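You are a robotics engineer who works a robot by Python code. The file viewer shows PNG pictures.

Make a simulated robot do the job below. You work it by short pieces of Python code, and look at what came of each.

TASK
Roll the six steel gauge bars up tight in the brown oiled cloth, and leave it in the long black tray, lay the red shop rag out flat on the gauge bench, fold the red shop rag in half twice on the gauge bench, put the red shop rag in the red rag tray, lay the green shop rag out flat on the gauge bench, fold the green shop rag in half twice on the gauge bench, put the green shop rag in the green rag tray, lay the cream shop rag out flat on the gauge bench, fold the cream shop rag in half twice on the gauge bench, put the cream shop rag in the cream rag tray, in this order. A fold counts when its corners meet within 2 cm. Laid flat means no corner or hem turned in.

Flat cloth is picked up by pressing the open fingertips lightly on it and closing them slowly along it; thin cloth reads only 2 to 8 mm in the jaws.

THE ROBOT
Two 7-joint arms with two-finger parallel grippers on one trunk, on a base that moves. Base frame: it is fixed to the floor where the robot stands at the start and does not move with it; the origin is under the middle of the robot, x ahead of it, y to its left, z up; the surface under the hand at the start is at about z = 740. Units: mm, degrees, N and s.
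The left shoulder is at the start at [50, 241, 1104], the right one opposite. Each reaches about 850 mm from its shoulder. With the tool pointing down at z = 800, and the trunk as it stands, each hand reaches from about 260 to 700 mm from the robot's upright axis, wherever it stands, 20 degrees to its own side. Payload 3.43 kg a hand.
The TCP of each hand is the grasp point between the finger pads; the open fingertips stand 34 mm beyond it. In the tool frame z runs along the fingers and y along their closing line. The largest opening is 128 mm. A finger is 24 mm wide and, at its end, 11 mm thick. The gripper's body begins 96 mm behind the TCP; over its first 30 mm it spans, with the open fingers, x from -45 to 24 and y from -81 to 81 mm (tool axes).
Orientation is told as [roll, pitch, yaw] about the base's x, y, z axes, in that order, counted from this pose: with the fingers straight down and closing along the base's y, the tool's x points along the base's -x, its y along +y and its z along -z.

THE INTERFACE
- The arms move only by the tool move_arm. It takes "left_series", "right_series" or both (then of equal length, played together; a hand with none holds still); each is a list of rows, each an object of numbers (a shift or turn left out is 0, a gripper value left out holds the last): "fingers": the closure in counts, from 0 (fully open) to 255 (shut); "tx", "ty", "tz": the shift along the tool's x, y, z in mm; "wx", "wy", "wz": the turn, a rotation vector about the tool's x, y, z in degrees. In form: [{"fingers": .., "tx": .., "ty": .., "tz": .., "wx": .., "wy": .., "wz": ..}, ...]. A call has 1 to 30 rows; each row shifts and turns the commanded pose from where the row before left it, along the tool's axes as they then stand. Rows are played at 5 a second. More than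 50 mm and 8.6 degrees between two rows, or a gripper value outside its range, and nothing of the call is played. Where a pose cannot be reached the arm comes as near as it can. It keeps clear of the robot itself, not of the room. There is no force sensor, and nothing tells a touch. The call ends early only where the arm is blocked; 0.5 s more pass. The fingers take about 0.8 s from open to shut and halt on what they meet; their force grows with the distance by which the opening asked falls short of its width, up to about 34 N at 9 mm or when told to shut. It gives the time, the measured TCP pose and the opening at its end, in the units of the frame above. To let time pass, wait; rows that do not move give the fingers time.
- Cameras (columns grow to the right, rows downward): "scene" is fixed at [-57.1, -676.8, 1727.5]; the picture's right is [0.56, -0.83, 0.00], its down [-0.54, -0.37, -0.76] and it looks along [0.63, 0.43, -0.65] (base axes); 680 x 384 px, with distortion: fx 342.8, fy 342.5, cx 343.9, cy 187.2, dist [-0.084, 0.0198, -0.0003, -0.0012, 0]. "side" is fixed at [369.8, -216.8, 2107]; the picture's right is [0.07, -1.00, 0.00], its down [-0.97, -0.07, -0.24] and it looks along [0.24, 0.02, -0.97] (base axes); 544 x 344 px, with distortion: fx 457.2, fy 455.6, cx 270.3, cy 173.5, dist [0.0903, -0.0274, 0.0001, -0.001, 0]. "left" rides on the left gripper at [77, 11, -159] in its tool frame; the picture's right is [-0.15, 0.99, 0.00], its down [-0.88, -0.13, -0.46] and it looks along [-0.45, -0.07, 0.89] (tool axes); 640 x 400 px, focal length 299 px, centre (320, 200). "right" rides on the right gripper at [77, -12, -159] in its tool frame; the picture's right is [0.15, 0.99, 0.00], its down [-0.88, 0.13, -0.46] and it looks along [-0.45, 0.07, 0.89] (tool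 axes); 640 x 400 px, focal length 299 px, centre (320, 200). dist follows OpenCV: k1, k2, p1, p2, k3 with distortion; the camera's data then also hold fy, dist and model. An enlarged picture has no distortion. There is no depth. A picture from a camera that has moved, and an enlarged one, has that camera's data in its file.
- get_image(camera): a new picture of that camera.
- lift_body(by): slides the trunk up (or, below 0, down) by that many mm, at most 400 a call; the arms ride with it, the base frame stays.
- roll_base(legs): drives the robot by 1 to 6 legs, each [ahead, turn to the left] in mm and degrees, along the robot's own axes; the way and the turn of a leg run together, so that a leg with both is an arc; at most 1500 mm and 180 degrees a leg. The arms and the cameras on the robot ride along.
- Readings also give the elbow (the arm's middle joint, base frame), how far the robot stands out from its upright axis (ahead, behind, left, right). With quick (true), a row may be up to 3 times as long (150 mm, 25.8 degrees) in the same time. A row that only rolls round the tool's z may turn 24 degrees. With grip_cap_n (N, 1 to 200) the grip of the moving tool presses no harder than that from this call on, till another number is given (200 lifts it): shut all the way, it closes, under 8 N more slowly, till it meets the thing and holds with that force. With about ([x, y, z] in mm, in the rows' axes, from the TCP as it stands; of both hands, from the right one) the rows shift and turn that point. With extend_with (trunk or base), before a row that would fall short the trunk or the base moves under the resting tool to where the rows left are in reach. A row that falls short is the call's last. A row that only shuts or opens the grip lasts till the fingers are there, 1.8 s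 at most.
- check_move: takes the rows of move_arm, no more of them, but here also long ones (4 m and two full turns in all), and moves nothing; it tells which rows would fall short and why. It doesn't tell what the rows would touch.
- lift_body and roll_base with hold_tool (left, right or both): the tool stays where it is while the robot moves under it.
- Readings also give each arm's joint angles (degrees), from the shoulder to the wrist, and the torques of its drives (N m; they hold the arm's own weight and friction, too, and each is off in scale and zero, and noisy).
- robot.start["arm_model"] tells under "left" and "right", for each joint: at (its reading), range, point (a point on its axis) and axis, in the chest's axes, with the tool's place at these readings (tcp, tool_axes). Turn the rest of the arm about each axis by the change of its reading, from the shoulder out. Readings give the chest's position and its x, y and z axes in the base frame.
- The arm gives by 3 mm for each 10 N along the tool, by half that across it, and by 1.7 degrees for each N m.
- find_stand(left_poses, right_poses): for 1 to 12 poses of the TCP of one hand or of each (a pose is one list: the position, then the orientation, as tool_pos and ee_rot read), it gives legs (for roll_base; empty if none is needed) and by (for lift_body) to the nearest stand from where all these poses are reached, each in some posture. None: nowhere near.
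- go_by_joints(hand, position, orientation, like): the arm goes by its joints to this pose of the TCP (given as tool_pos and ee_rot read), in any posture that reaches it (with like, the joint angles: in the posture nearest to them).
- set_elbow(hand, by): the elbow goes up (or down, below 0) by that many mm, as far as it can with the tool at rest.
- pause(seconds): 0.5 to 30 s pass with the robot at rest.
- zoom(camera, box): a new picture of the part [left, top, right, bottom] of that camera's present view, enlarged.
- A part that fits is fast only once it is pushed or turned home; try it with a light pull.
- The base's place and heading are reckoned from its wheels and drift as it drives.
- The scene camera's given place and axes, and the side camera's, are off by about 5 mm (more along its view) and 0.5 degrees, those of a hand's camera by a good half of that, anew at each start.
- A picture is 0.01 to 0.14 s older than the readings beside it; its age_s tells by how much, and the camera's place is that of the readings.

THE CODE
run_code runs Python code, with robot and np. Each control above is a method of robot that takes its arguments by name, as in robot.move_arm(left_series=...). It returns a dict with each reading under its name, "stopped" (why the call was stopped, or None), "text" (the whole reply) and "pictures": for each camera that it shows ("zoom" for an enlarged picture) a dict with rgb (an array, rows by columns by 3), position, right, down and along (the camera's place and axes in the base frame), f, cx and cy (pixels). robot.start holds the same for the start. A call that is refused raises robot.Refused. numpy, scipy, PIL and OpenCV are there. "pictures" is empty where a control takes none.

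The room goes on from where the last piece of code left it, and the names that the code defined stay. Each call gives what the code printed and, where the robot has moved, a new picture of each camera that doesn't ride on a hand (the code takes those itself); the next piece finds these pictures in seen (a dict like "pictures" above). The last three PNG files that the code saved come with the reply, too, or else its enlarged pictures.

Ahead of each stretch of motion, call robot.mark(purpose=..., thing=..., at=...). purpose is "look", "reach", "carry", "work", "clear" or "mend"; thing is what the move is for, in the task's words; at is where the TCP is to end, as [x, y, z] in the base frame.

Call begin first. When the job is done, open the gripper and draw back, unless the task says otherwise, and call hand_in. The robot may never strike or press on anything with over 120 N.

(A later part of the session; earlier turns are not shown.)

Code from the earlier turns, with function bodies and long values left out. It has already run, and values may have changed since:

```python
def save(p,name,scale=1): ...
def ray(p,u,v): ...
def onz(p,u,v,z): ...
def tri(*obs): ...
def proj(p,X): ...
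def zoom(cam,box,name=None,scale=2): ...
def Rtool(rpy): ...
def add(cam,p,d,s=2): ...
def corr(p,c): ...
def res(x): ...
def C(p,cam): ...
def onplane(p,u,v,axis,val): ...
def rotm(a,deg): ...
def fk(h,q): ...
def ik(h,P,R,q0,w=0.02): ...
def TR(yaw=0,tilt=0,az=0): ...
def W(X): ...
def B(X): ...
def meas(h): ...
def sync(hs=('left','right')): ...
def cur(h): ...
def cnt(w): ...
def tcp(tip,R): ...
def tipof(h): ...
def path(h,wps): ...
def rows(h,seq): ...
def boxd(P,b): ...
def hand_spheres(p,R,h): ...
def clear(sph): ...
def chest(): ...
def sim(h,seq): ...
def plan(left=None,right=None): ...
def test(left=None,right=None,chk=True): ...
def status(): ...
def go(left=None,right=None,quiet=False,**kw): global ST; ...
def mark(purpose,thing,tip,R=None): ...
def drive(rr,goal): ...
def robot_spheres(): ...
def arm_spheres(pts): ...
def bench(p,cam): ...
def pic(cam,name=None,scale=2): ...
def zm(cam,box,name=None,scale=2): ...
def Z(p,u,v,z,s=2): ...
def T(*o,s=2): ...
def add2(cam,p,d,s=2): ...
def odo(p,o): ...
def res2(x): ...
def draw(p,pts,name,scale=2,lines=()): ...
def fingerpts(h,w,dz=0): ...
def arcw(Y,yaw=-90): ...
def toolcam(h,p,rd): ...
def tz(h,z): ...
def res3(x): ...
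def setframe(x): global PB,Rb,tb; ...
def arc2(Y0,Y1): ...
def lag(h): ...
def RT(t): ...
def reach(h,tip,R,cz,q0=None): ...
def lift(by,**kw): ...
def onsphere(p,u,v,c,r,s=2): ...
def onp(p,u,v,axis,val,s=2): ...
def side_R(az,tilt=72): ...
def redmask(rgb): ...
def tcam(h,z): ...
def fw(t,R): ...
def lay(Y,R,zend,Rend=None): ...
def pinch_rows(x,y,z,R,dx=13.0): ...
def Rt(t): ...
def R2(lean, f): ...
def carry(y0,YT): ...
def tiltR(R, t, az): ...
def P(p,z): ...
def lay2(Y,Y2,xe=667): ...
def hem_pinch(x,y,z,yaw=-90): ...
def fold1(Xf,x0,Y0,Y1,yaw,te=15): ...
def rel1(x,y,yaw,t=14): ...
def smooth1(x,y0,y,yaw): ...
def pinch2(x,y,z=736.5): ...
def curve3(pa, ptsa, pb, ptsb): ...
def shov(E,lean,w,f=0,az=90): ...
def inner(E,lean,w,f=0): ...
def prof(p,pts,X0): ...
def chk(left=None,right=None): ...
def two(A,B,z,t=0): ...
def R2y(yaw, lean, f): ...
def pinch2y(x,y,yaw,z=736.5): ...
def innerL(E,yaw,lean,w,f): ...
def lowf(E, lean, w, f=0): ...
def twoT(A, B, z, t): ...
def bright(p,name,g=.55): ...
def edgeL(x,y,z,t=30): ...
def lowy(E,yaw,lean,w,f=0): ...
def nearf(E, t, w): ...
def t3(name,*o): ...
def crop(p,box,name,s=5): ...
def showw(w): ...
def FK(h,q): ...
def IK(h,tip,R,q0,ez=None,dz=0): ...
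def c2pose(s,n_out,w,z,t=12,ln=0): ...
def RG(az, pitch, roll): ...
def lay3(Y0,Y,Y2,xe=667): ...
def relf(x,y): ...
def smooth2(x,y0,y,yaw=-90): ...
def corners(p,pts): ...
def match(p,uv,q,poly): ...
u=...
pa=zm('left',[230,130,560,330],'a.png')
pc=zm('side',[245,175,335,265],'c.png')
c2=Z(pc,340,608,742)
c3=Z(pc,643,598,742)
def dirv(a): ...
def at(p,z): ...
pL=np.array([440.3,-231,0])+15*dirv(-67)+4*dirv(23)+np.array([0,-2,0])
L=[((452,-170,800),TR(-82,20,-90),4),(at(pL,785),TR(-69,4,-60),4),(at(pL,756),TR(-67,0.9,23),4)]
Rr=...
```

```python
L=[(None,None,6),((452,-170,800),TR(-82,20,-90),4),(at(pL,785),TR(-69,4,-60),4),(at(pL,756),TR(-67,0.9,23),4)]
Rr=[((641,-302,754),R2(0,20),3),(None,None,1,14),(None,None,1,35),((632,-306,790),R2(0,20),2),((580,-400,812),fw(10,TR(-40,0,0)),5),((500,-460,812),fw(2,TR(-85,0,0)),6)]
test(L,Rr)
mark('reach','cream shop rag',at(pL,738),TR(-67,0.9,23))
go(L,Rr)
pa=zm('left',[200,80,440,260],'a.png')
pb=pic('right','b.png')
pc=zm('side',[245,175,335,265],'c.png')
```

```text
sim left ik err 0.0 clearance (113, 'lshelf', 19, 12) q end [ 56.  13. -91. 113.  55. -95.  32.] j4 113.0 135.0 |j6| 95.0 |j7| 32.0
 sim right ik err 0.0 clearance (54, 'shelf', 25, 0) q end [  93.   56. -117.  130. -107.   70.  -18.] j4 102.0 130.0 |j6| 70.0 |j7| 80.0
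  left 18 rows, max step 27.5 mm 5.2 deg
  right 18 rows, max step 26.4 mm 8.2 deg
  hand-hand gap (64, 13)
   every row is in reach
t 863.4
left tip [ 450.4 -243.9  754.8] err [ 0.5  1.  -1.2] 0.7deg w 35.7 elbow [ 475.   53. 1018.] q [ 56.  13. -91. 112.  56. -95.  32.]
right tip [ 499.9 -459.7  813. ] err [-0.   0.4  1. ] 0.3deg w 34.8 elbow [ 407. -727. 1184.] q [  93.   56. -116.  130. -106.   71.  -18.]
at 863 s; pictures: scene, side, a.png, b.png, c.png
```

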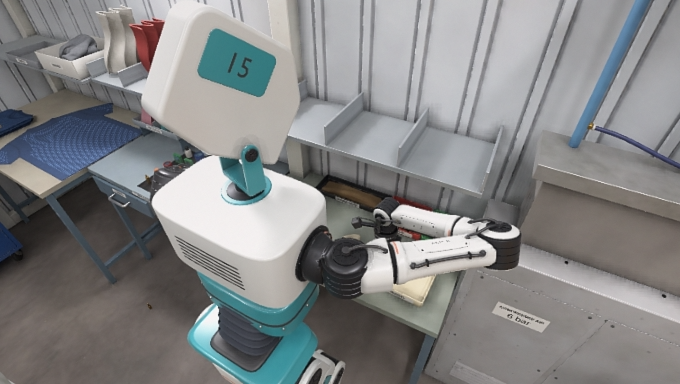

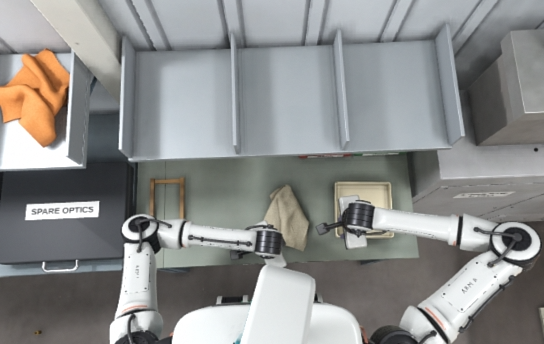

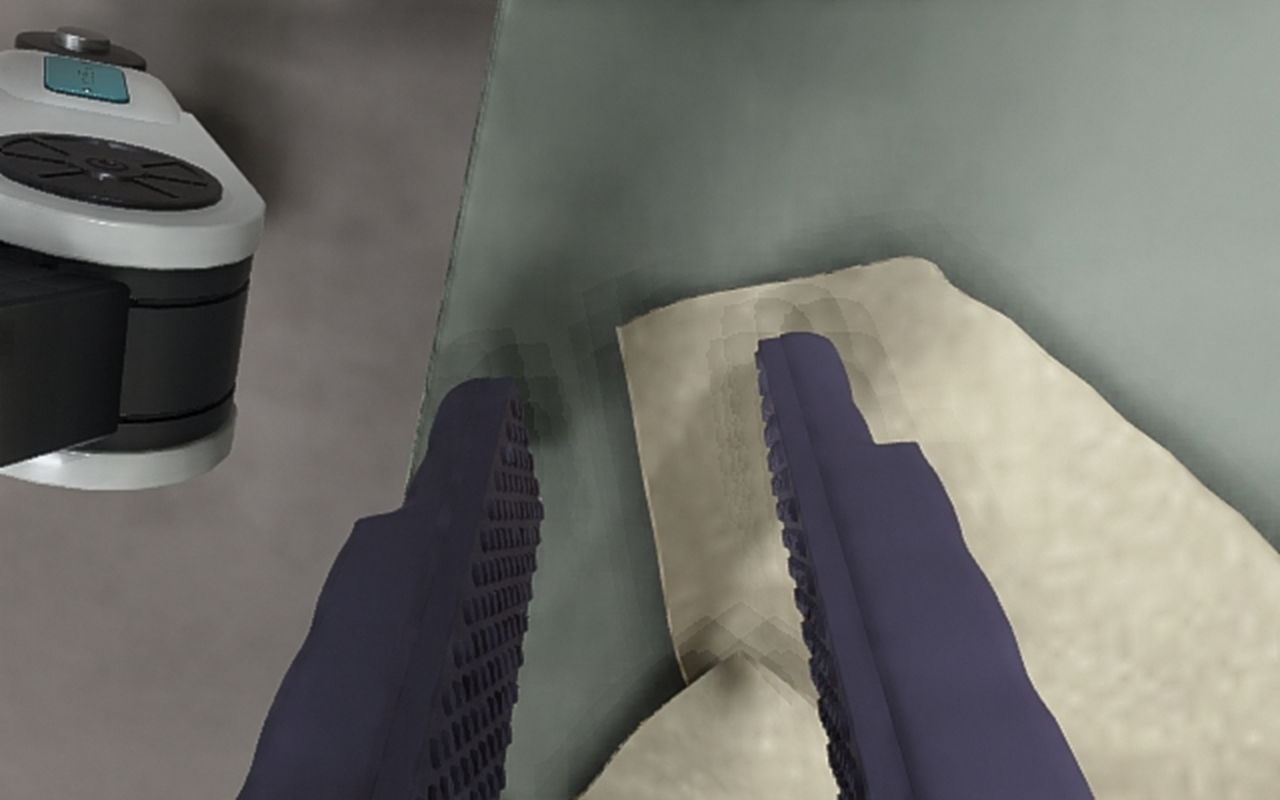

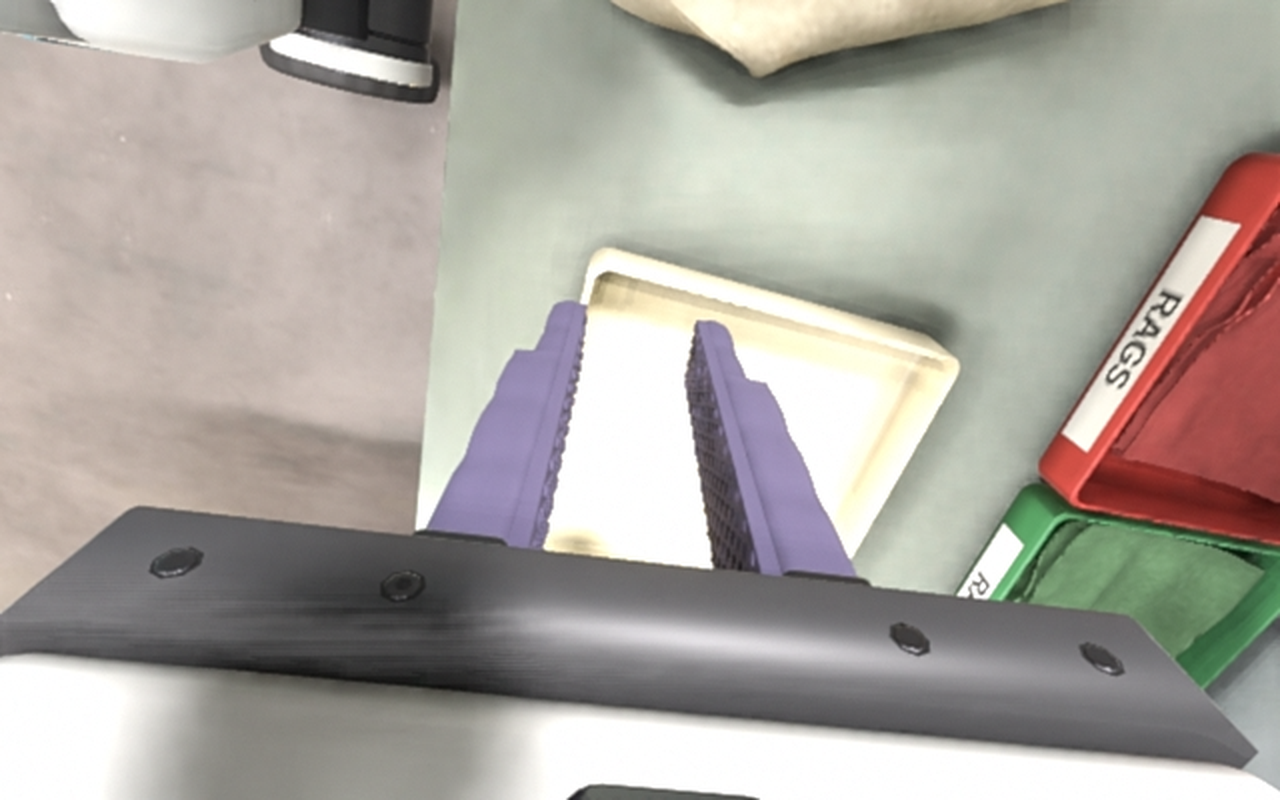

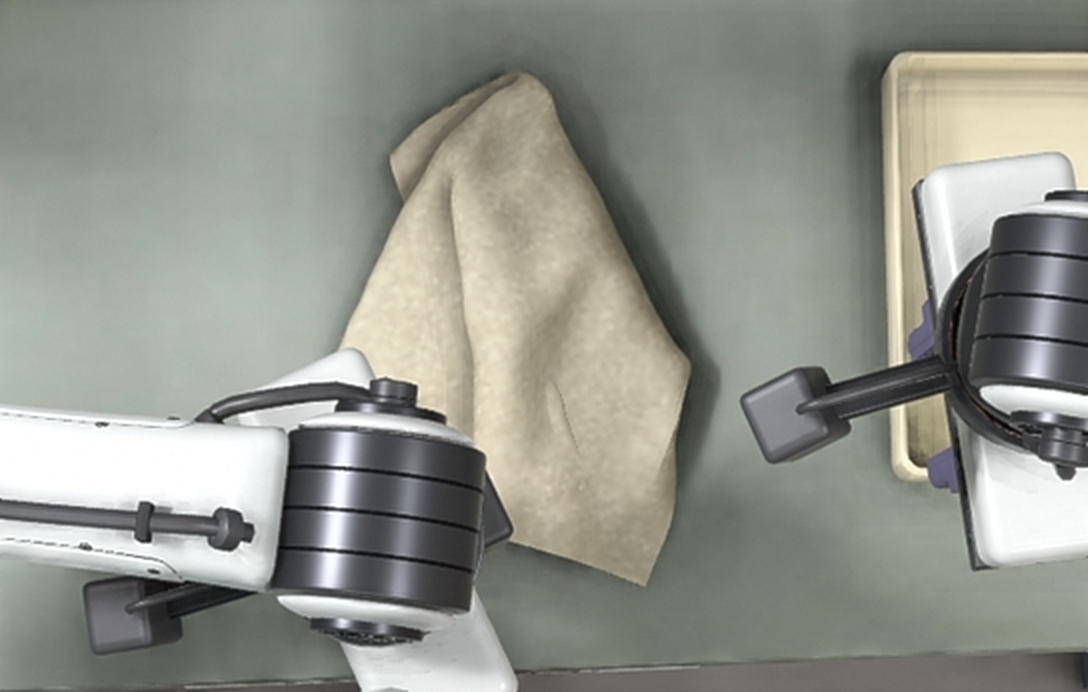

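```python
print(Z(pa,617,327,746).round(1),Z(pa,680,670,744).round(1),Z(pa,915,258,746).round(1))
def hp(p0,az,z,down=3):
    yaw=az-90;R0=TR(yaw,0.9,az);R1=TR(yaw,2.5,az);p1=p0+16*dirv(az)
    return [(at(p0,z),R0,down),(None,None,1,31),(at(p1,z),R1,7,[26,21,16,11,6,0,0]),(None,None,2)]
L=hp(pL+np.array([0.5,0,0]),23,739)
go(L,None)
pa=zm('left',[240,100,400,220],'a.png')
```

```text
[ 441.6 -232.5  746. ] [ 468.  -292.5  744. ] [ 483.4 -210.7  746. ]
t 866.6
left tip [ 461.8 -237.7  742.2] err [-3.   1.2  3.2] 0.6deg w 7.4 elbow [ 474.   55. 1015.] q [ 56.  14. -92. 111.  54. -93.  29.]
right tip [ 499.5 -459.6  813.2] err [-0.4  0.6  1.2] 0.4deg w 34.8 elbow [ 407. -727. 1184.] q [  93.   55. -116.  130. -106.   71.  -18.]
at 867 s; pictures: scene, side, a.png
```

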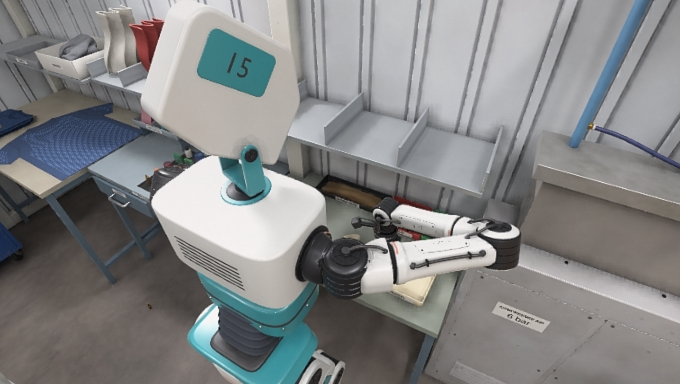

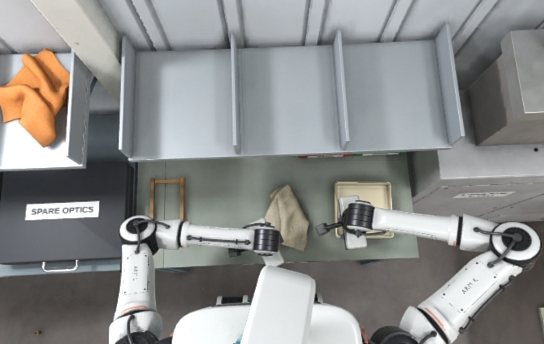

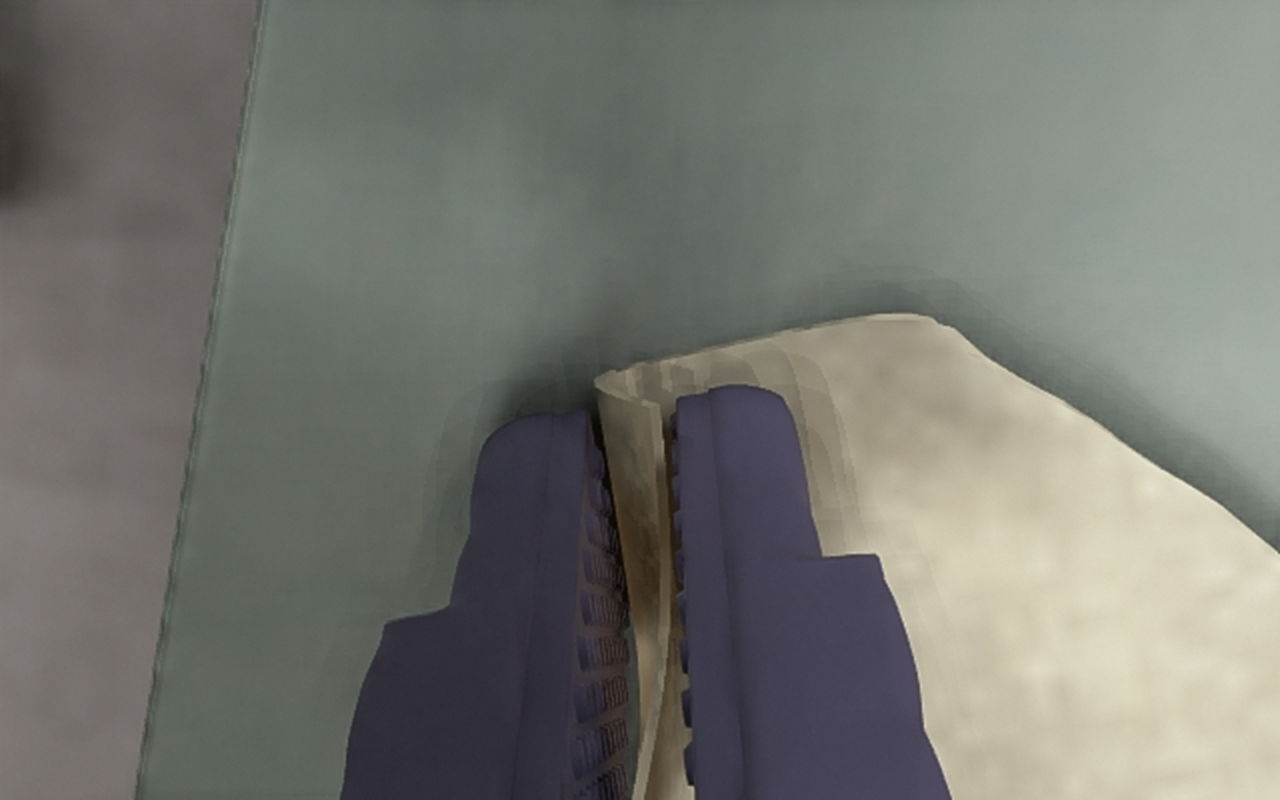

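```python
pR=np.array([445,-350.5,0])+15*dirv(70)+4*dirv(-20)
p1=pL+16*dirv(23)
L=[(at(p1,745),None,2,0),(None,None,1),((468,-200,768),TR(-75,0,0),4),((470,-128,775),TR(-88,0,0),5),(None,None,4)]
Rr=[(None,None,6),((470,-400,800),TR(-100,0,0),4),(at(pR,775),TR(-110,0.9,-20),4),(at(pR,760),TR(-110,0.9,-20),2)]
test(L,Rr)
mark('reach','cream shop rag',at(pR,738),TR(-110,0.9,-20))
go(L,Rr)
pa=zm('left',[200,80,440,260],'a.png')
pb=zm('right',[200,60,440,240],'b.png')
pc=zm('side',[215,175,335,275],'c.png')
```

```text
sim left ik err 0.0 clearance (103, 'lshelf', 19, 8) q end [ 62.  37. -91. 126.  61. -88.   1.] j4 111.0 126.0 |j6| 93.0 |j7| 30.0
 sim right ik err 0.0 clearance (87, 'shelf', 19, 13) q end [  79.   29. -113.  125. -116.   74.   31.] j4 125.0 131.0 |j6| 75.0 |j7| 32.0
  left 16 rows, max step 18.9 mm 2.6 deg
  right 16 rows, max step 22.3 mm 3.8 deg
  hand-hand gap (51, 15)
   every row is in reach
t 870.2
left tip [ 471.  -125.7  775.4] err [1.  1.9 0.4] 0.7deg w 2.0 elbow [ 451.  169. 1064.] q [ 62.  37. -91. 125.  61. -89.   1.]
right tip [ 455.6 -338.5  761.8] err [ 1.9 -0.5  1.8] 0.5deg w 34.8 elbow [ 489. -619. 1127.] q [  80.   29. -114.  125. -115.   73.   31.]
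at 870 s; pictures: scene, side, a.png, b.png, c.png
```

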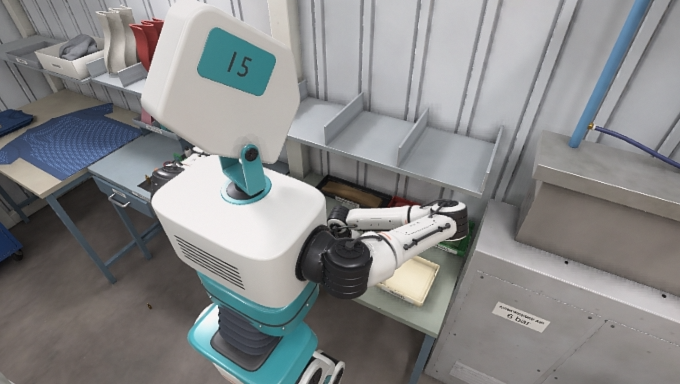

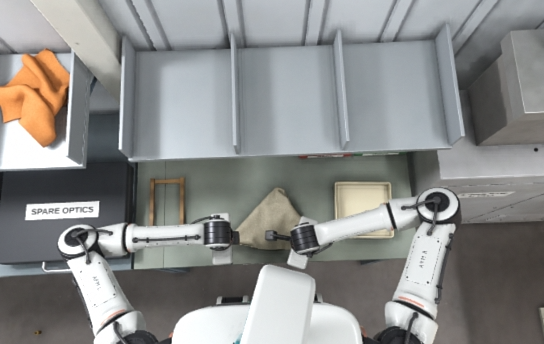

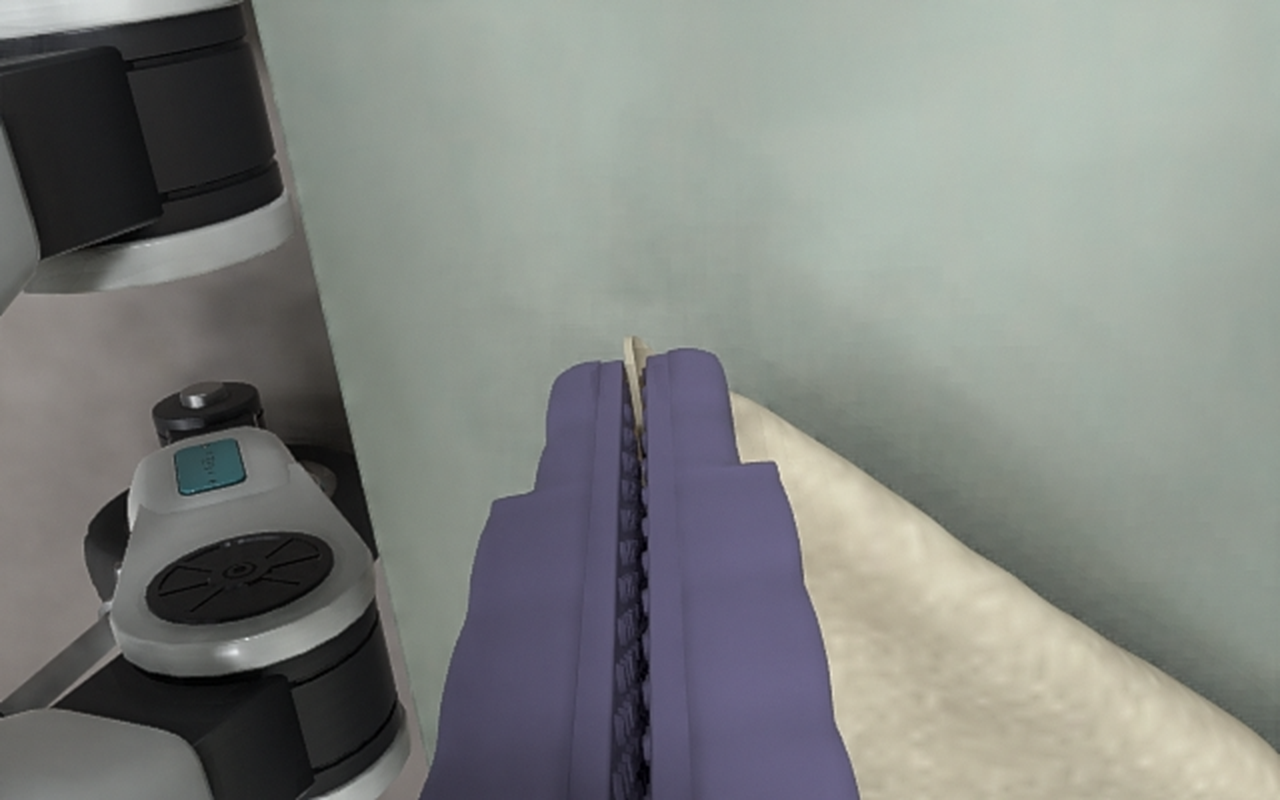

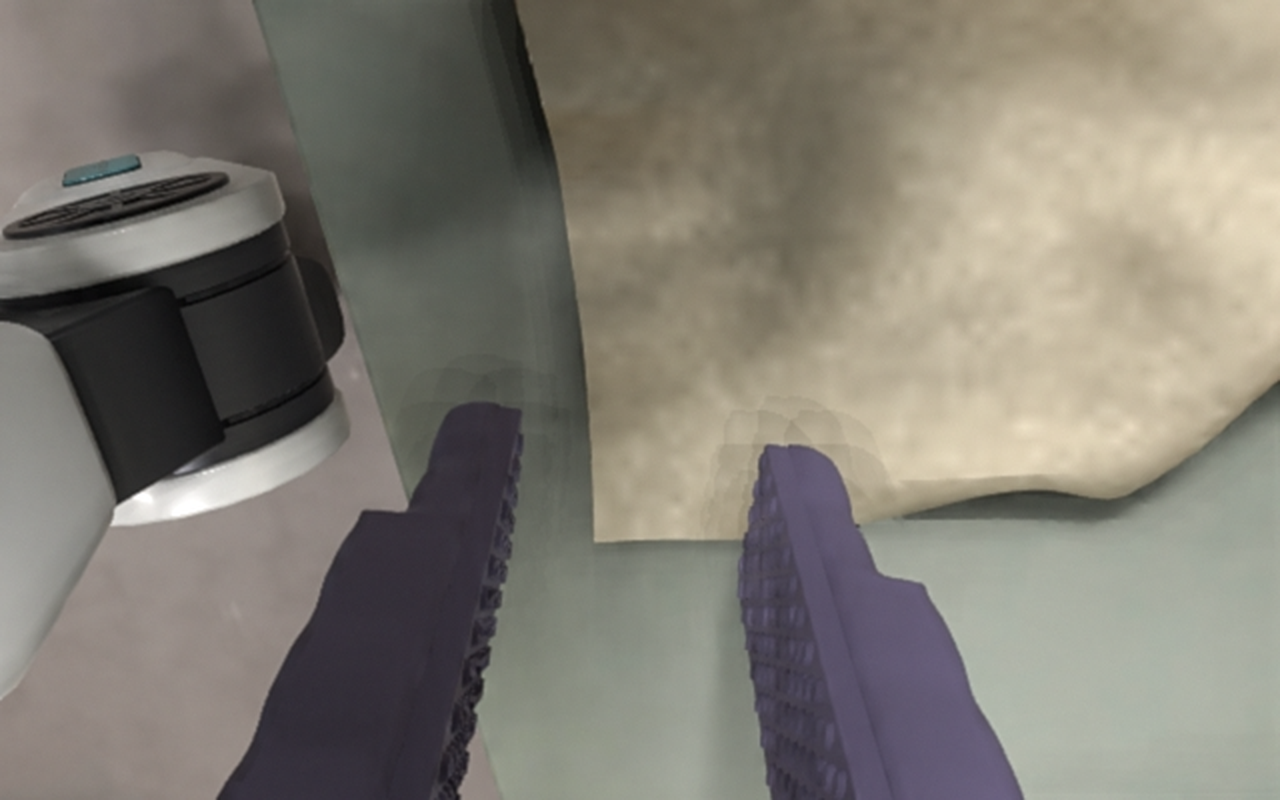

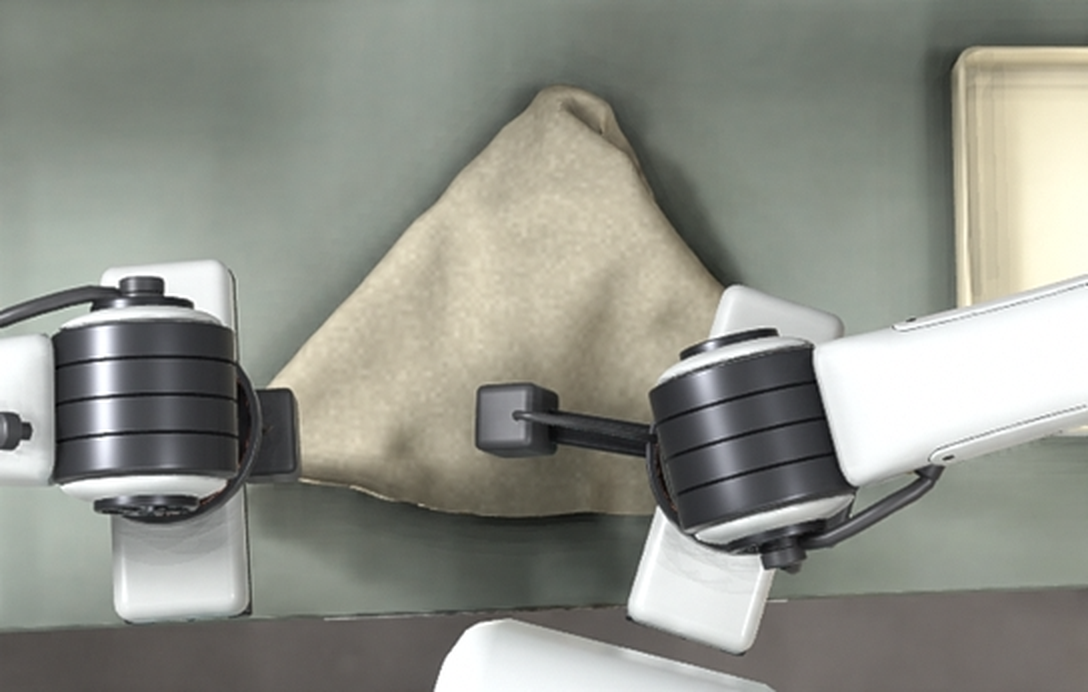

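```python
c3=Z(pb,595,541,742);h=Z(pb,577,300,742);s=Z(pb,740,538,742);print(c3.round(1),h.round(1),s.round(1))
a=np.degrees(np.arctan2(*(h-c3)[[1,0]]));print(a)
az=a-90
pR=c3*[1,1,0]+15*dirv(a)+4*dirv(az)-np.array([1.5,-0.5,0]);print(pR.round(1))
Rr=[(at(pR,750),TR(az-90,0.9,az),3)]+hp(pR,az,737)
test(None,Rr)
go(None,Rr)
pb=zm('right',[240,100,400,220],'b.png')
```

```text
[ 443.3 -352.   742. ] [ 449.6 -310.8  742. ] [ 467.9 -356.6  742. ]
81.38311293121211
[ 448.  -337.3    0. ]
 sim right ik err 0.0 clearance (84, 'shelf', 19, 2) q end [  79.   28. -117.  122. -120.   70.   21.] j4 122.0 125.0 |j6| 73.0 |j7| 29.0
  right 16 rows, max step 5.4 mm 3.8 deg
  hand-hand gap (50, 0)
   every row is in reach
t 873.7
left tip [ 470.6 -125.5  775.6] err [0.5 2.  0.6] 0.7deg w 2.0 elbow [ 451.  169. 1064.] q [ 62.  37. -91. 125.  61. -89.   1.]
right tip [ 461.5 -338.3  742.1] err [-2.   1.5  5.1] 0.7deg w 1.6 elbow [ 489. -613. 1126.] q [  79.   28. -116.  123. -119.   71.   20.]
at 874 s; pictures: scene, side, b.png
```

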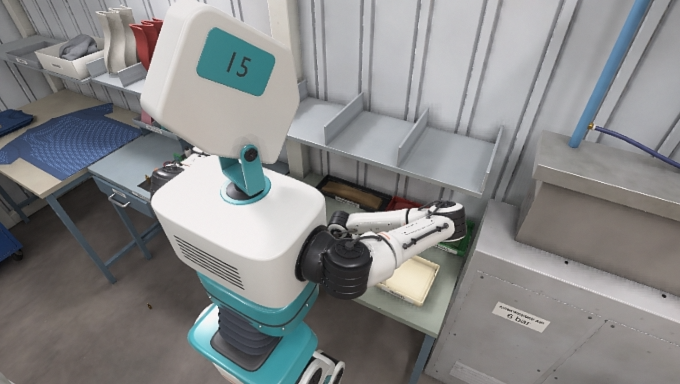

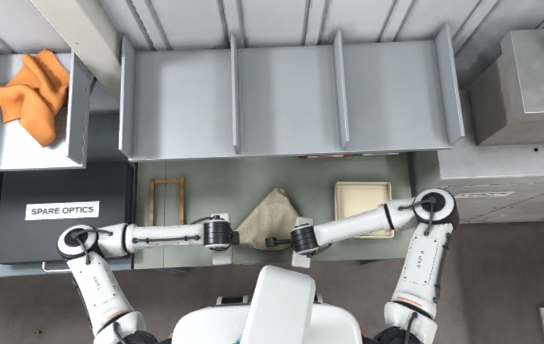

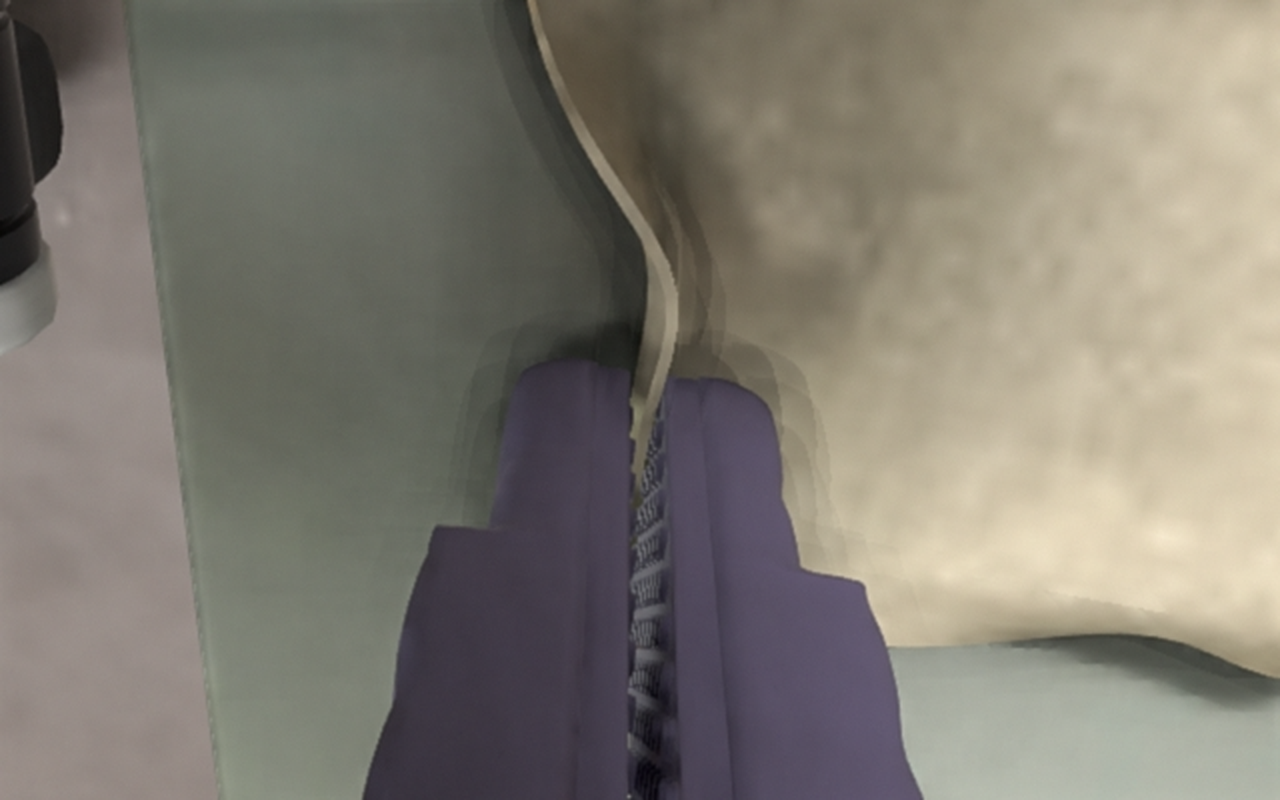

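```python
YL,YR=-99,-322
L=[(None,None,2),((472,-118,810),Rt(0),3),((470,-104,900),Rt(0),4),((445,YL,990),Rt(-3),4),((425,YL,1012),Rt(-5),3)]
Rr=[((463.5,-339,752),None,2),((470,-334,805),TR(-93,0,0),3),((470,-324,900),Rt(0),4),((445,YR,990),Rt(-3),4),((425,YR,1012),Rt(-5),3)]
test(L,Rr)
```

```text
sim left ik err 0.0 clearance (86, 'lshelf', 19, 14) q end [  88.   40.  -66.  136.  112. -106.   10.] j4 126.0 136.0 |j6| 106.0 |j7| 10.0
 sim right ik err 0.0 clearance (85, 'shelf', 19, 0) q end [108.  30. -86. 129. -65.  89.   9.] j4 123.0 129.0 |j6| 89.0 |j7| 21.0
  left 16 rows, max step 26.9 mm 0.8 deg
  right 16 rows, max step 26.8 mm 2.0 deg
  hand-hand gap (50, 0)
   every row is in reach
at 874 s; pictures: scene, side
```

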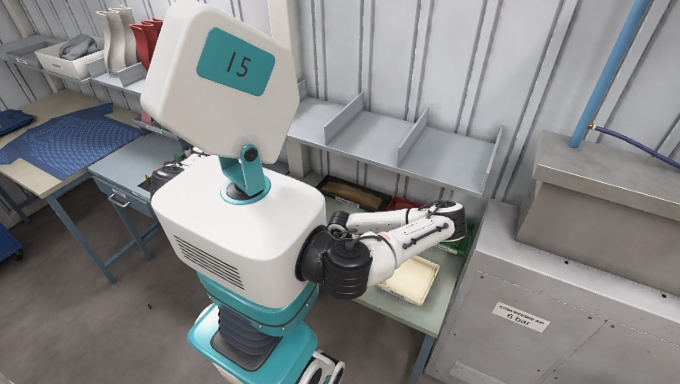

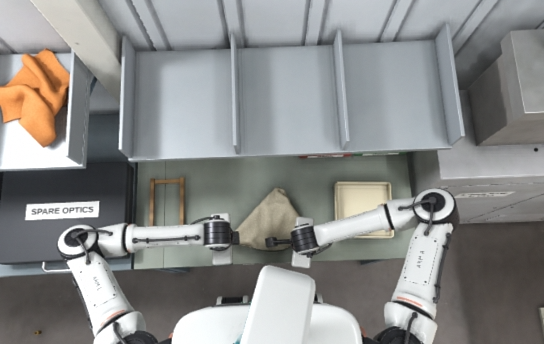

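```python
mark('mend','cream shop rag',(425,YR,1012),Rt(-5))
go(L,Rr)
pa=pic('left','a.png')
pb=pic('right','b.png')
pc=zm('side',[205,195,335,285],'c.png')
```

```text
t 877.4
left tip [ 425.4  -99.5 1013.5] err [ 0.4 -0.8  1.5] 0.6deg w 2.0 elbow [ 465.  191. 1218.] q [  96.   42.  -73.  136.  113. -101.    8.]
right tip [ 425.9 -322.1 1013.6] err [1.1 0.2 1.6] 0.6deg w 1.5 elbow [ 480. -614. 1283.] q [109.  29. -87. 129. -64.  89.   9.]
at 879 s; pictures: scene, side, a.png, b.png, c.png
```

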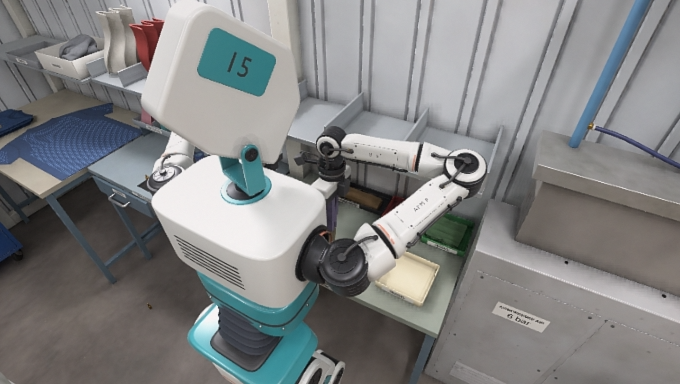

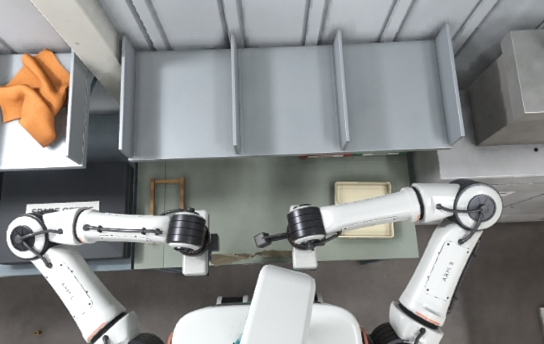

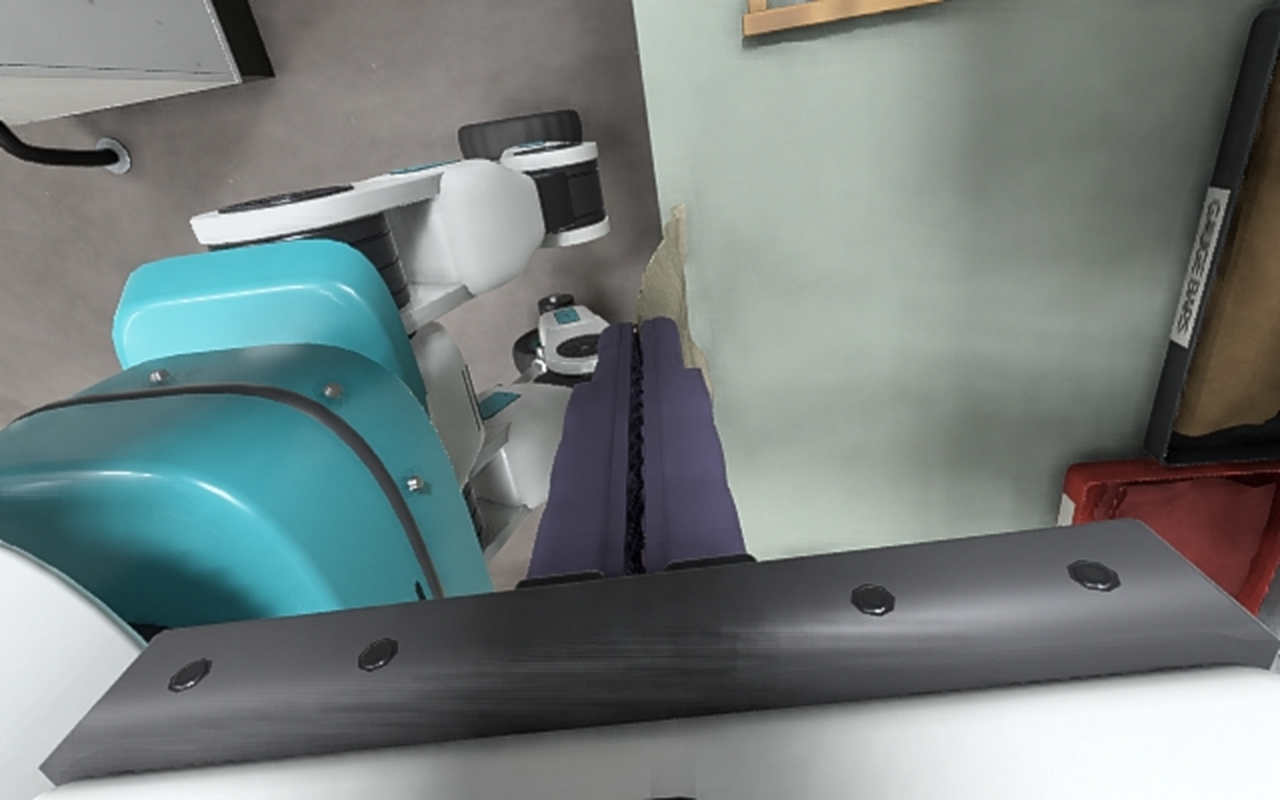

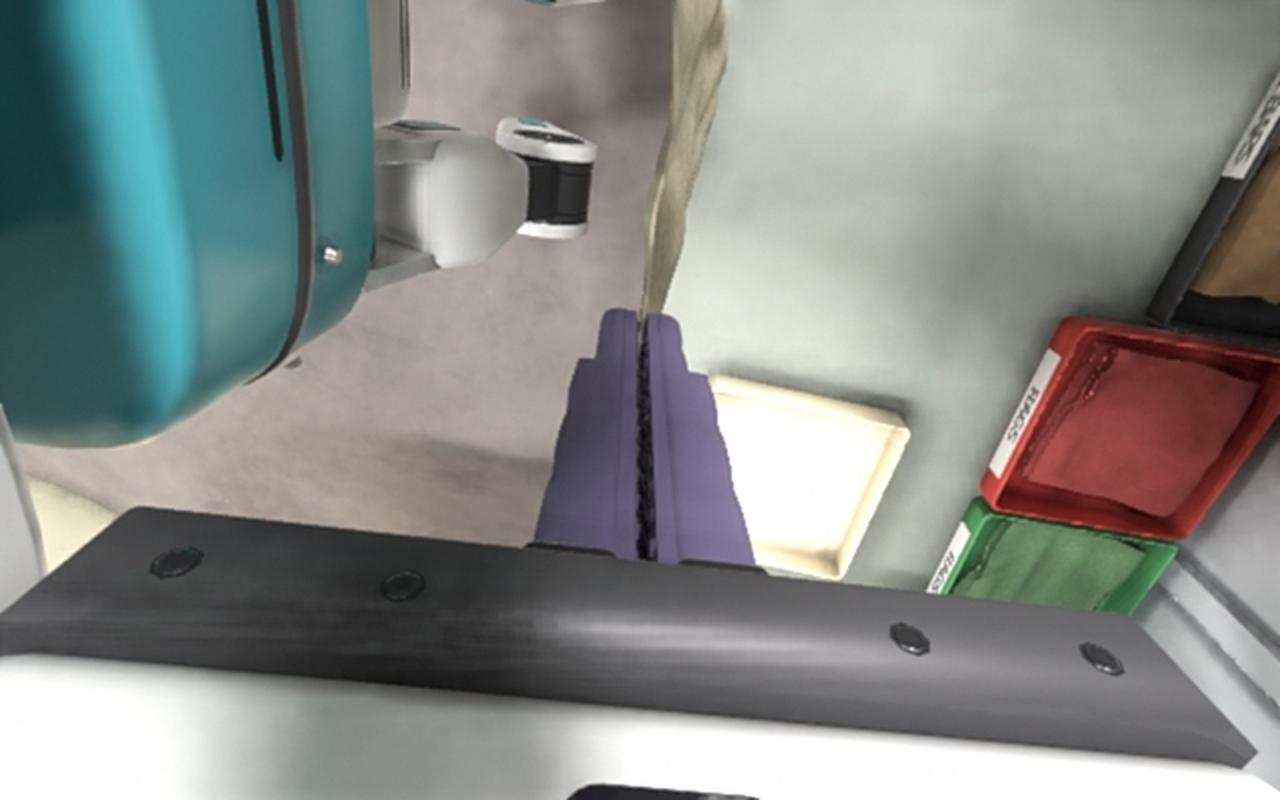

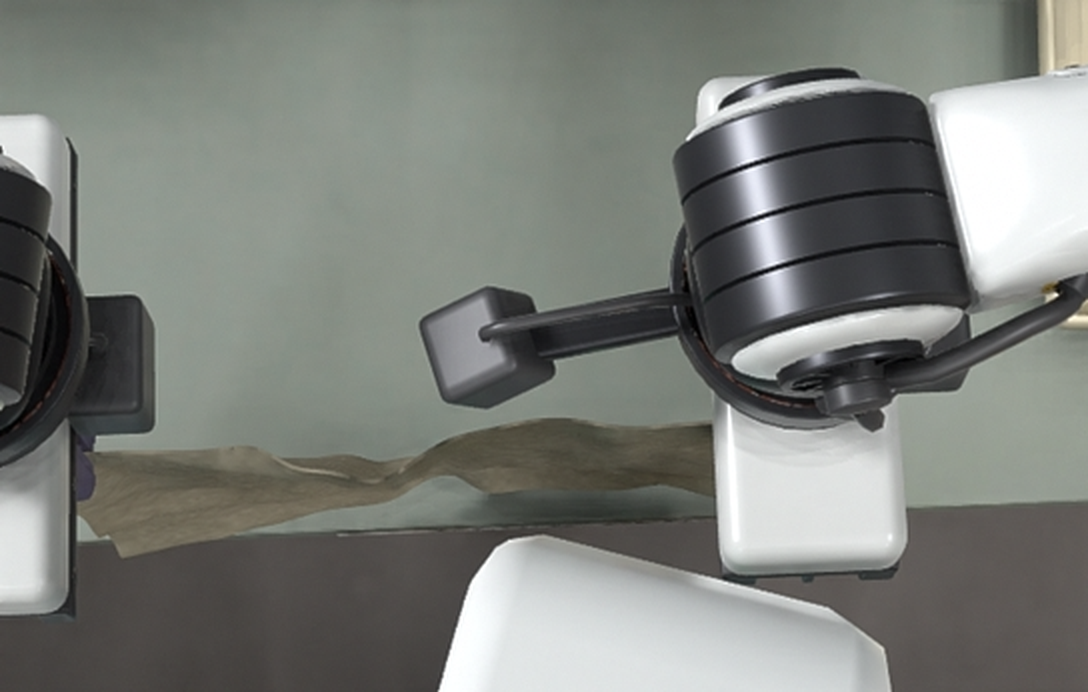

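```python
L=lay3(-98,-97,-97,672);Rr=lay3(-323,-324,-324,672)
test(L,Rr)
```

```text
sim left ik err 3.8 clearance (65, 'shelf', 28, 26) q end [ 68.  37. -95. 102.  50. -70. -15.] j4 102.0 144.0 |j6| 101.0 |j7| 15.0
 sim right ik err 0.0 clearance (43, 'shelf', 25, 26) q end [  85.   21. -117.   96. -120.   60.   -1.] j4 96.0 138.0 |j6| 88.0 |j7| 18.0
  left 27 rows, max step 23.8 mm 3.2 deg
  right 27 rows, max step 23.8 mm 3.2 deg
  hand-hand gap (69, 0)
   left hand would fall short: row 10 (row 10: joint 4 at its end (1 is at the shoulder); short by 10.0 mm and 3.0 degrees; another posture of the arm reaches the last pose; with extend_with the robot looks for a place from which the rows are in reach)
at 880 s; pictures: scene, side
```

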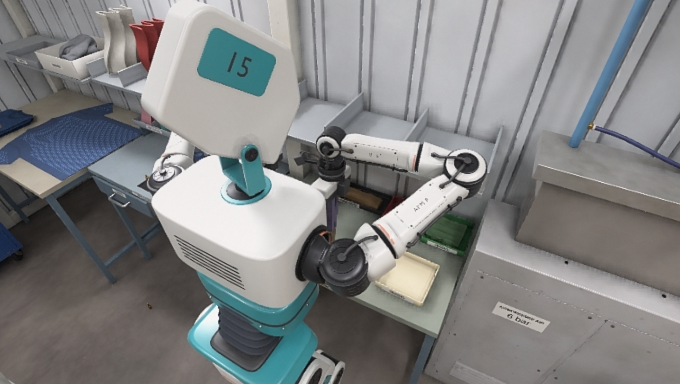

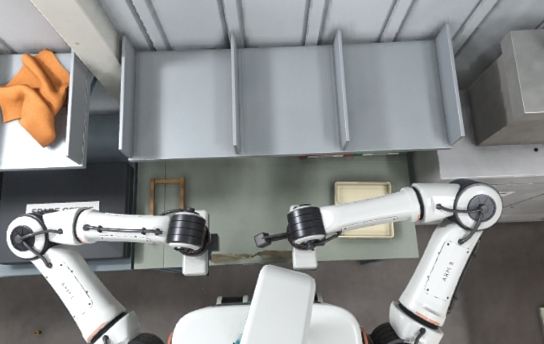

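```python
def lay4(Y0,Y,Y1,Y2,xe):
    return [((390,Y0,1002),Rt(-8),4),((384,Y,920),Rt(-11),5),((450,Y1,886),Rt(-2),4),((555,Y2,828),Rt(13),5),((632,Y2,778),Rt(21),5),((xe,Y2,755),Rt(19),4)]
L=lay4(-112,-118,-110,-101,672);Rr=lay4(-337,-344,-337,-328,672)
test(L,Rr)
```

```text
sim left ik err 0.0 clearance (63, 'shelf', 27, 26) q end [  72.   35. -100.  102.   51.  -68.  -13.] j4 102.0 141.0 |j6| 101.0 |j7| 14.0
 sim right ik err 0.0 clearance (46, 'shelf', 25, 26) q end [  83.   22. -115.   97. -121.   61.   -3.] j4 97.0 138.0 |j6| 88.0 |j7| 13.0
  left 27 rows, max step 24.2 mm 3.0 deg
  right 27 rows, max step 24.2 mm 3.0 deg
  hand-hand gap (69, 0)
   every row is in reach
at 880 s; pictures: scene, side
```

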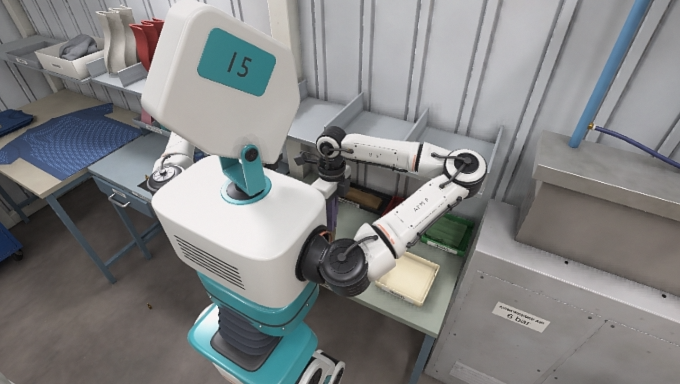

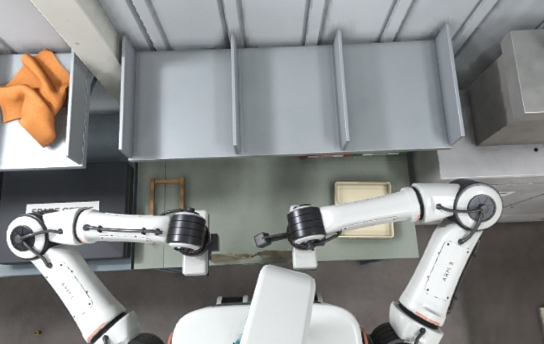

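```python
mark('mend','cream shop rag',(672,-328,755),Rt(19))
go(L,Rr)
pa=pic('left','a.png')
pb=pic('right','b.png')
pc=zm('side',[205,160,325,265],'c.png')
```

```text
t 886.1
left tip [672.2 -98.3 755.4] err [0.2 2.5 0.4] 0.3deg w 2.0 elbow [ 474.  165. 1098.] q [ 71.  36. -99. 102.  52. -69. -14.]
right tip [ 672.8 -329.3  754.5] err [ 1.  -1.2 -0.4] 0.4deg w 1.5 elbow [ 508. -584. 1145.] q [  84.   22. -114.   96. -121.   62.   -3.]
at 886 s; pictures: scene, side, a.png, b.png, c.png
```

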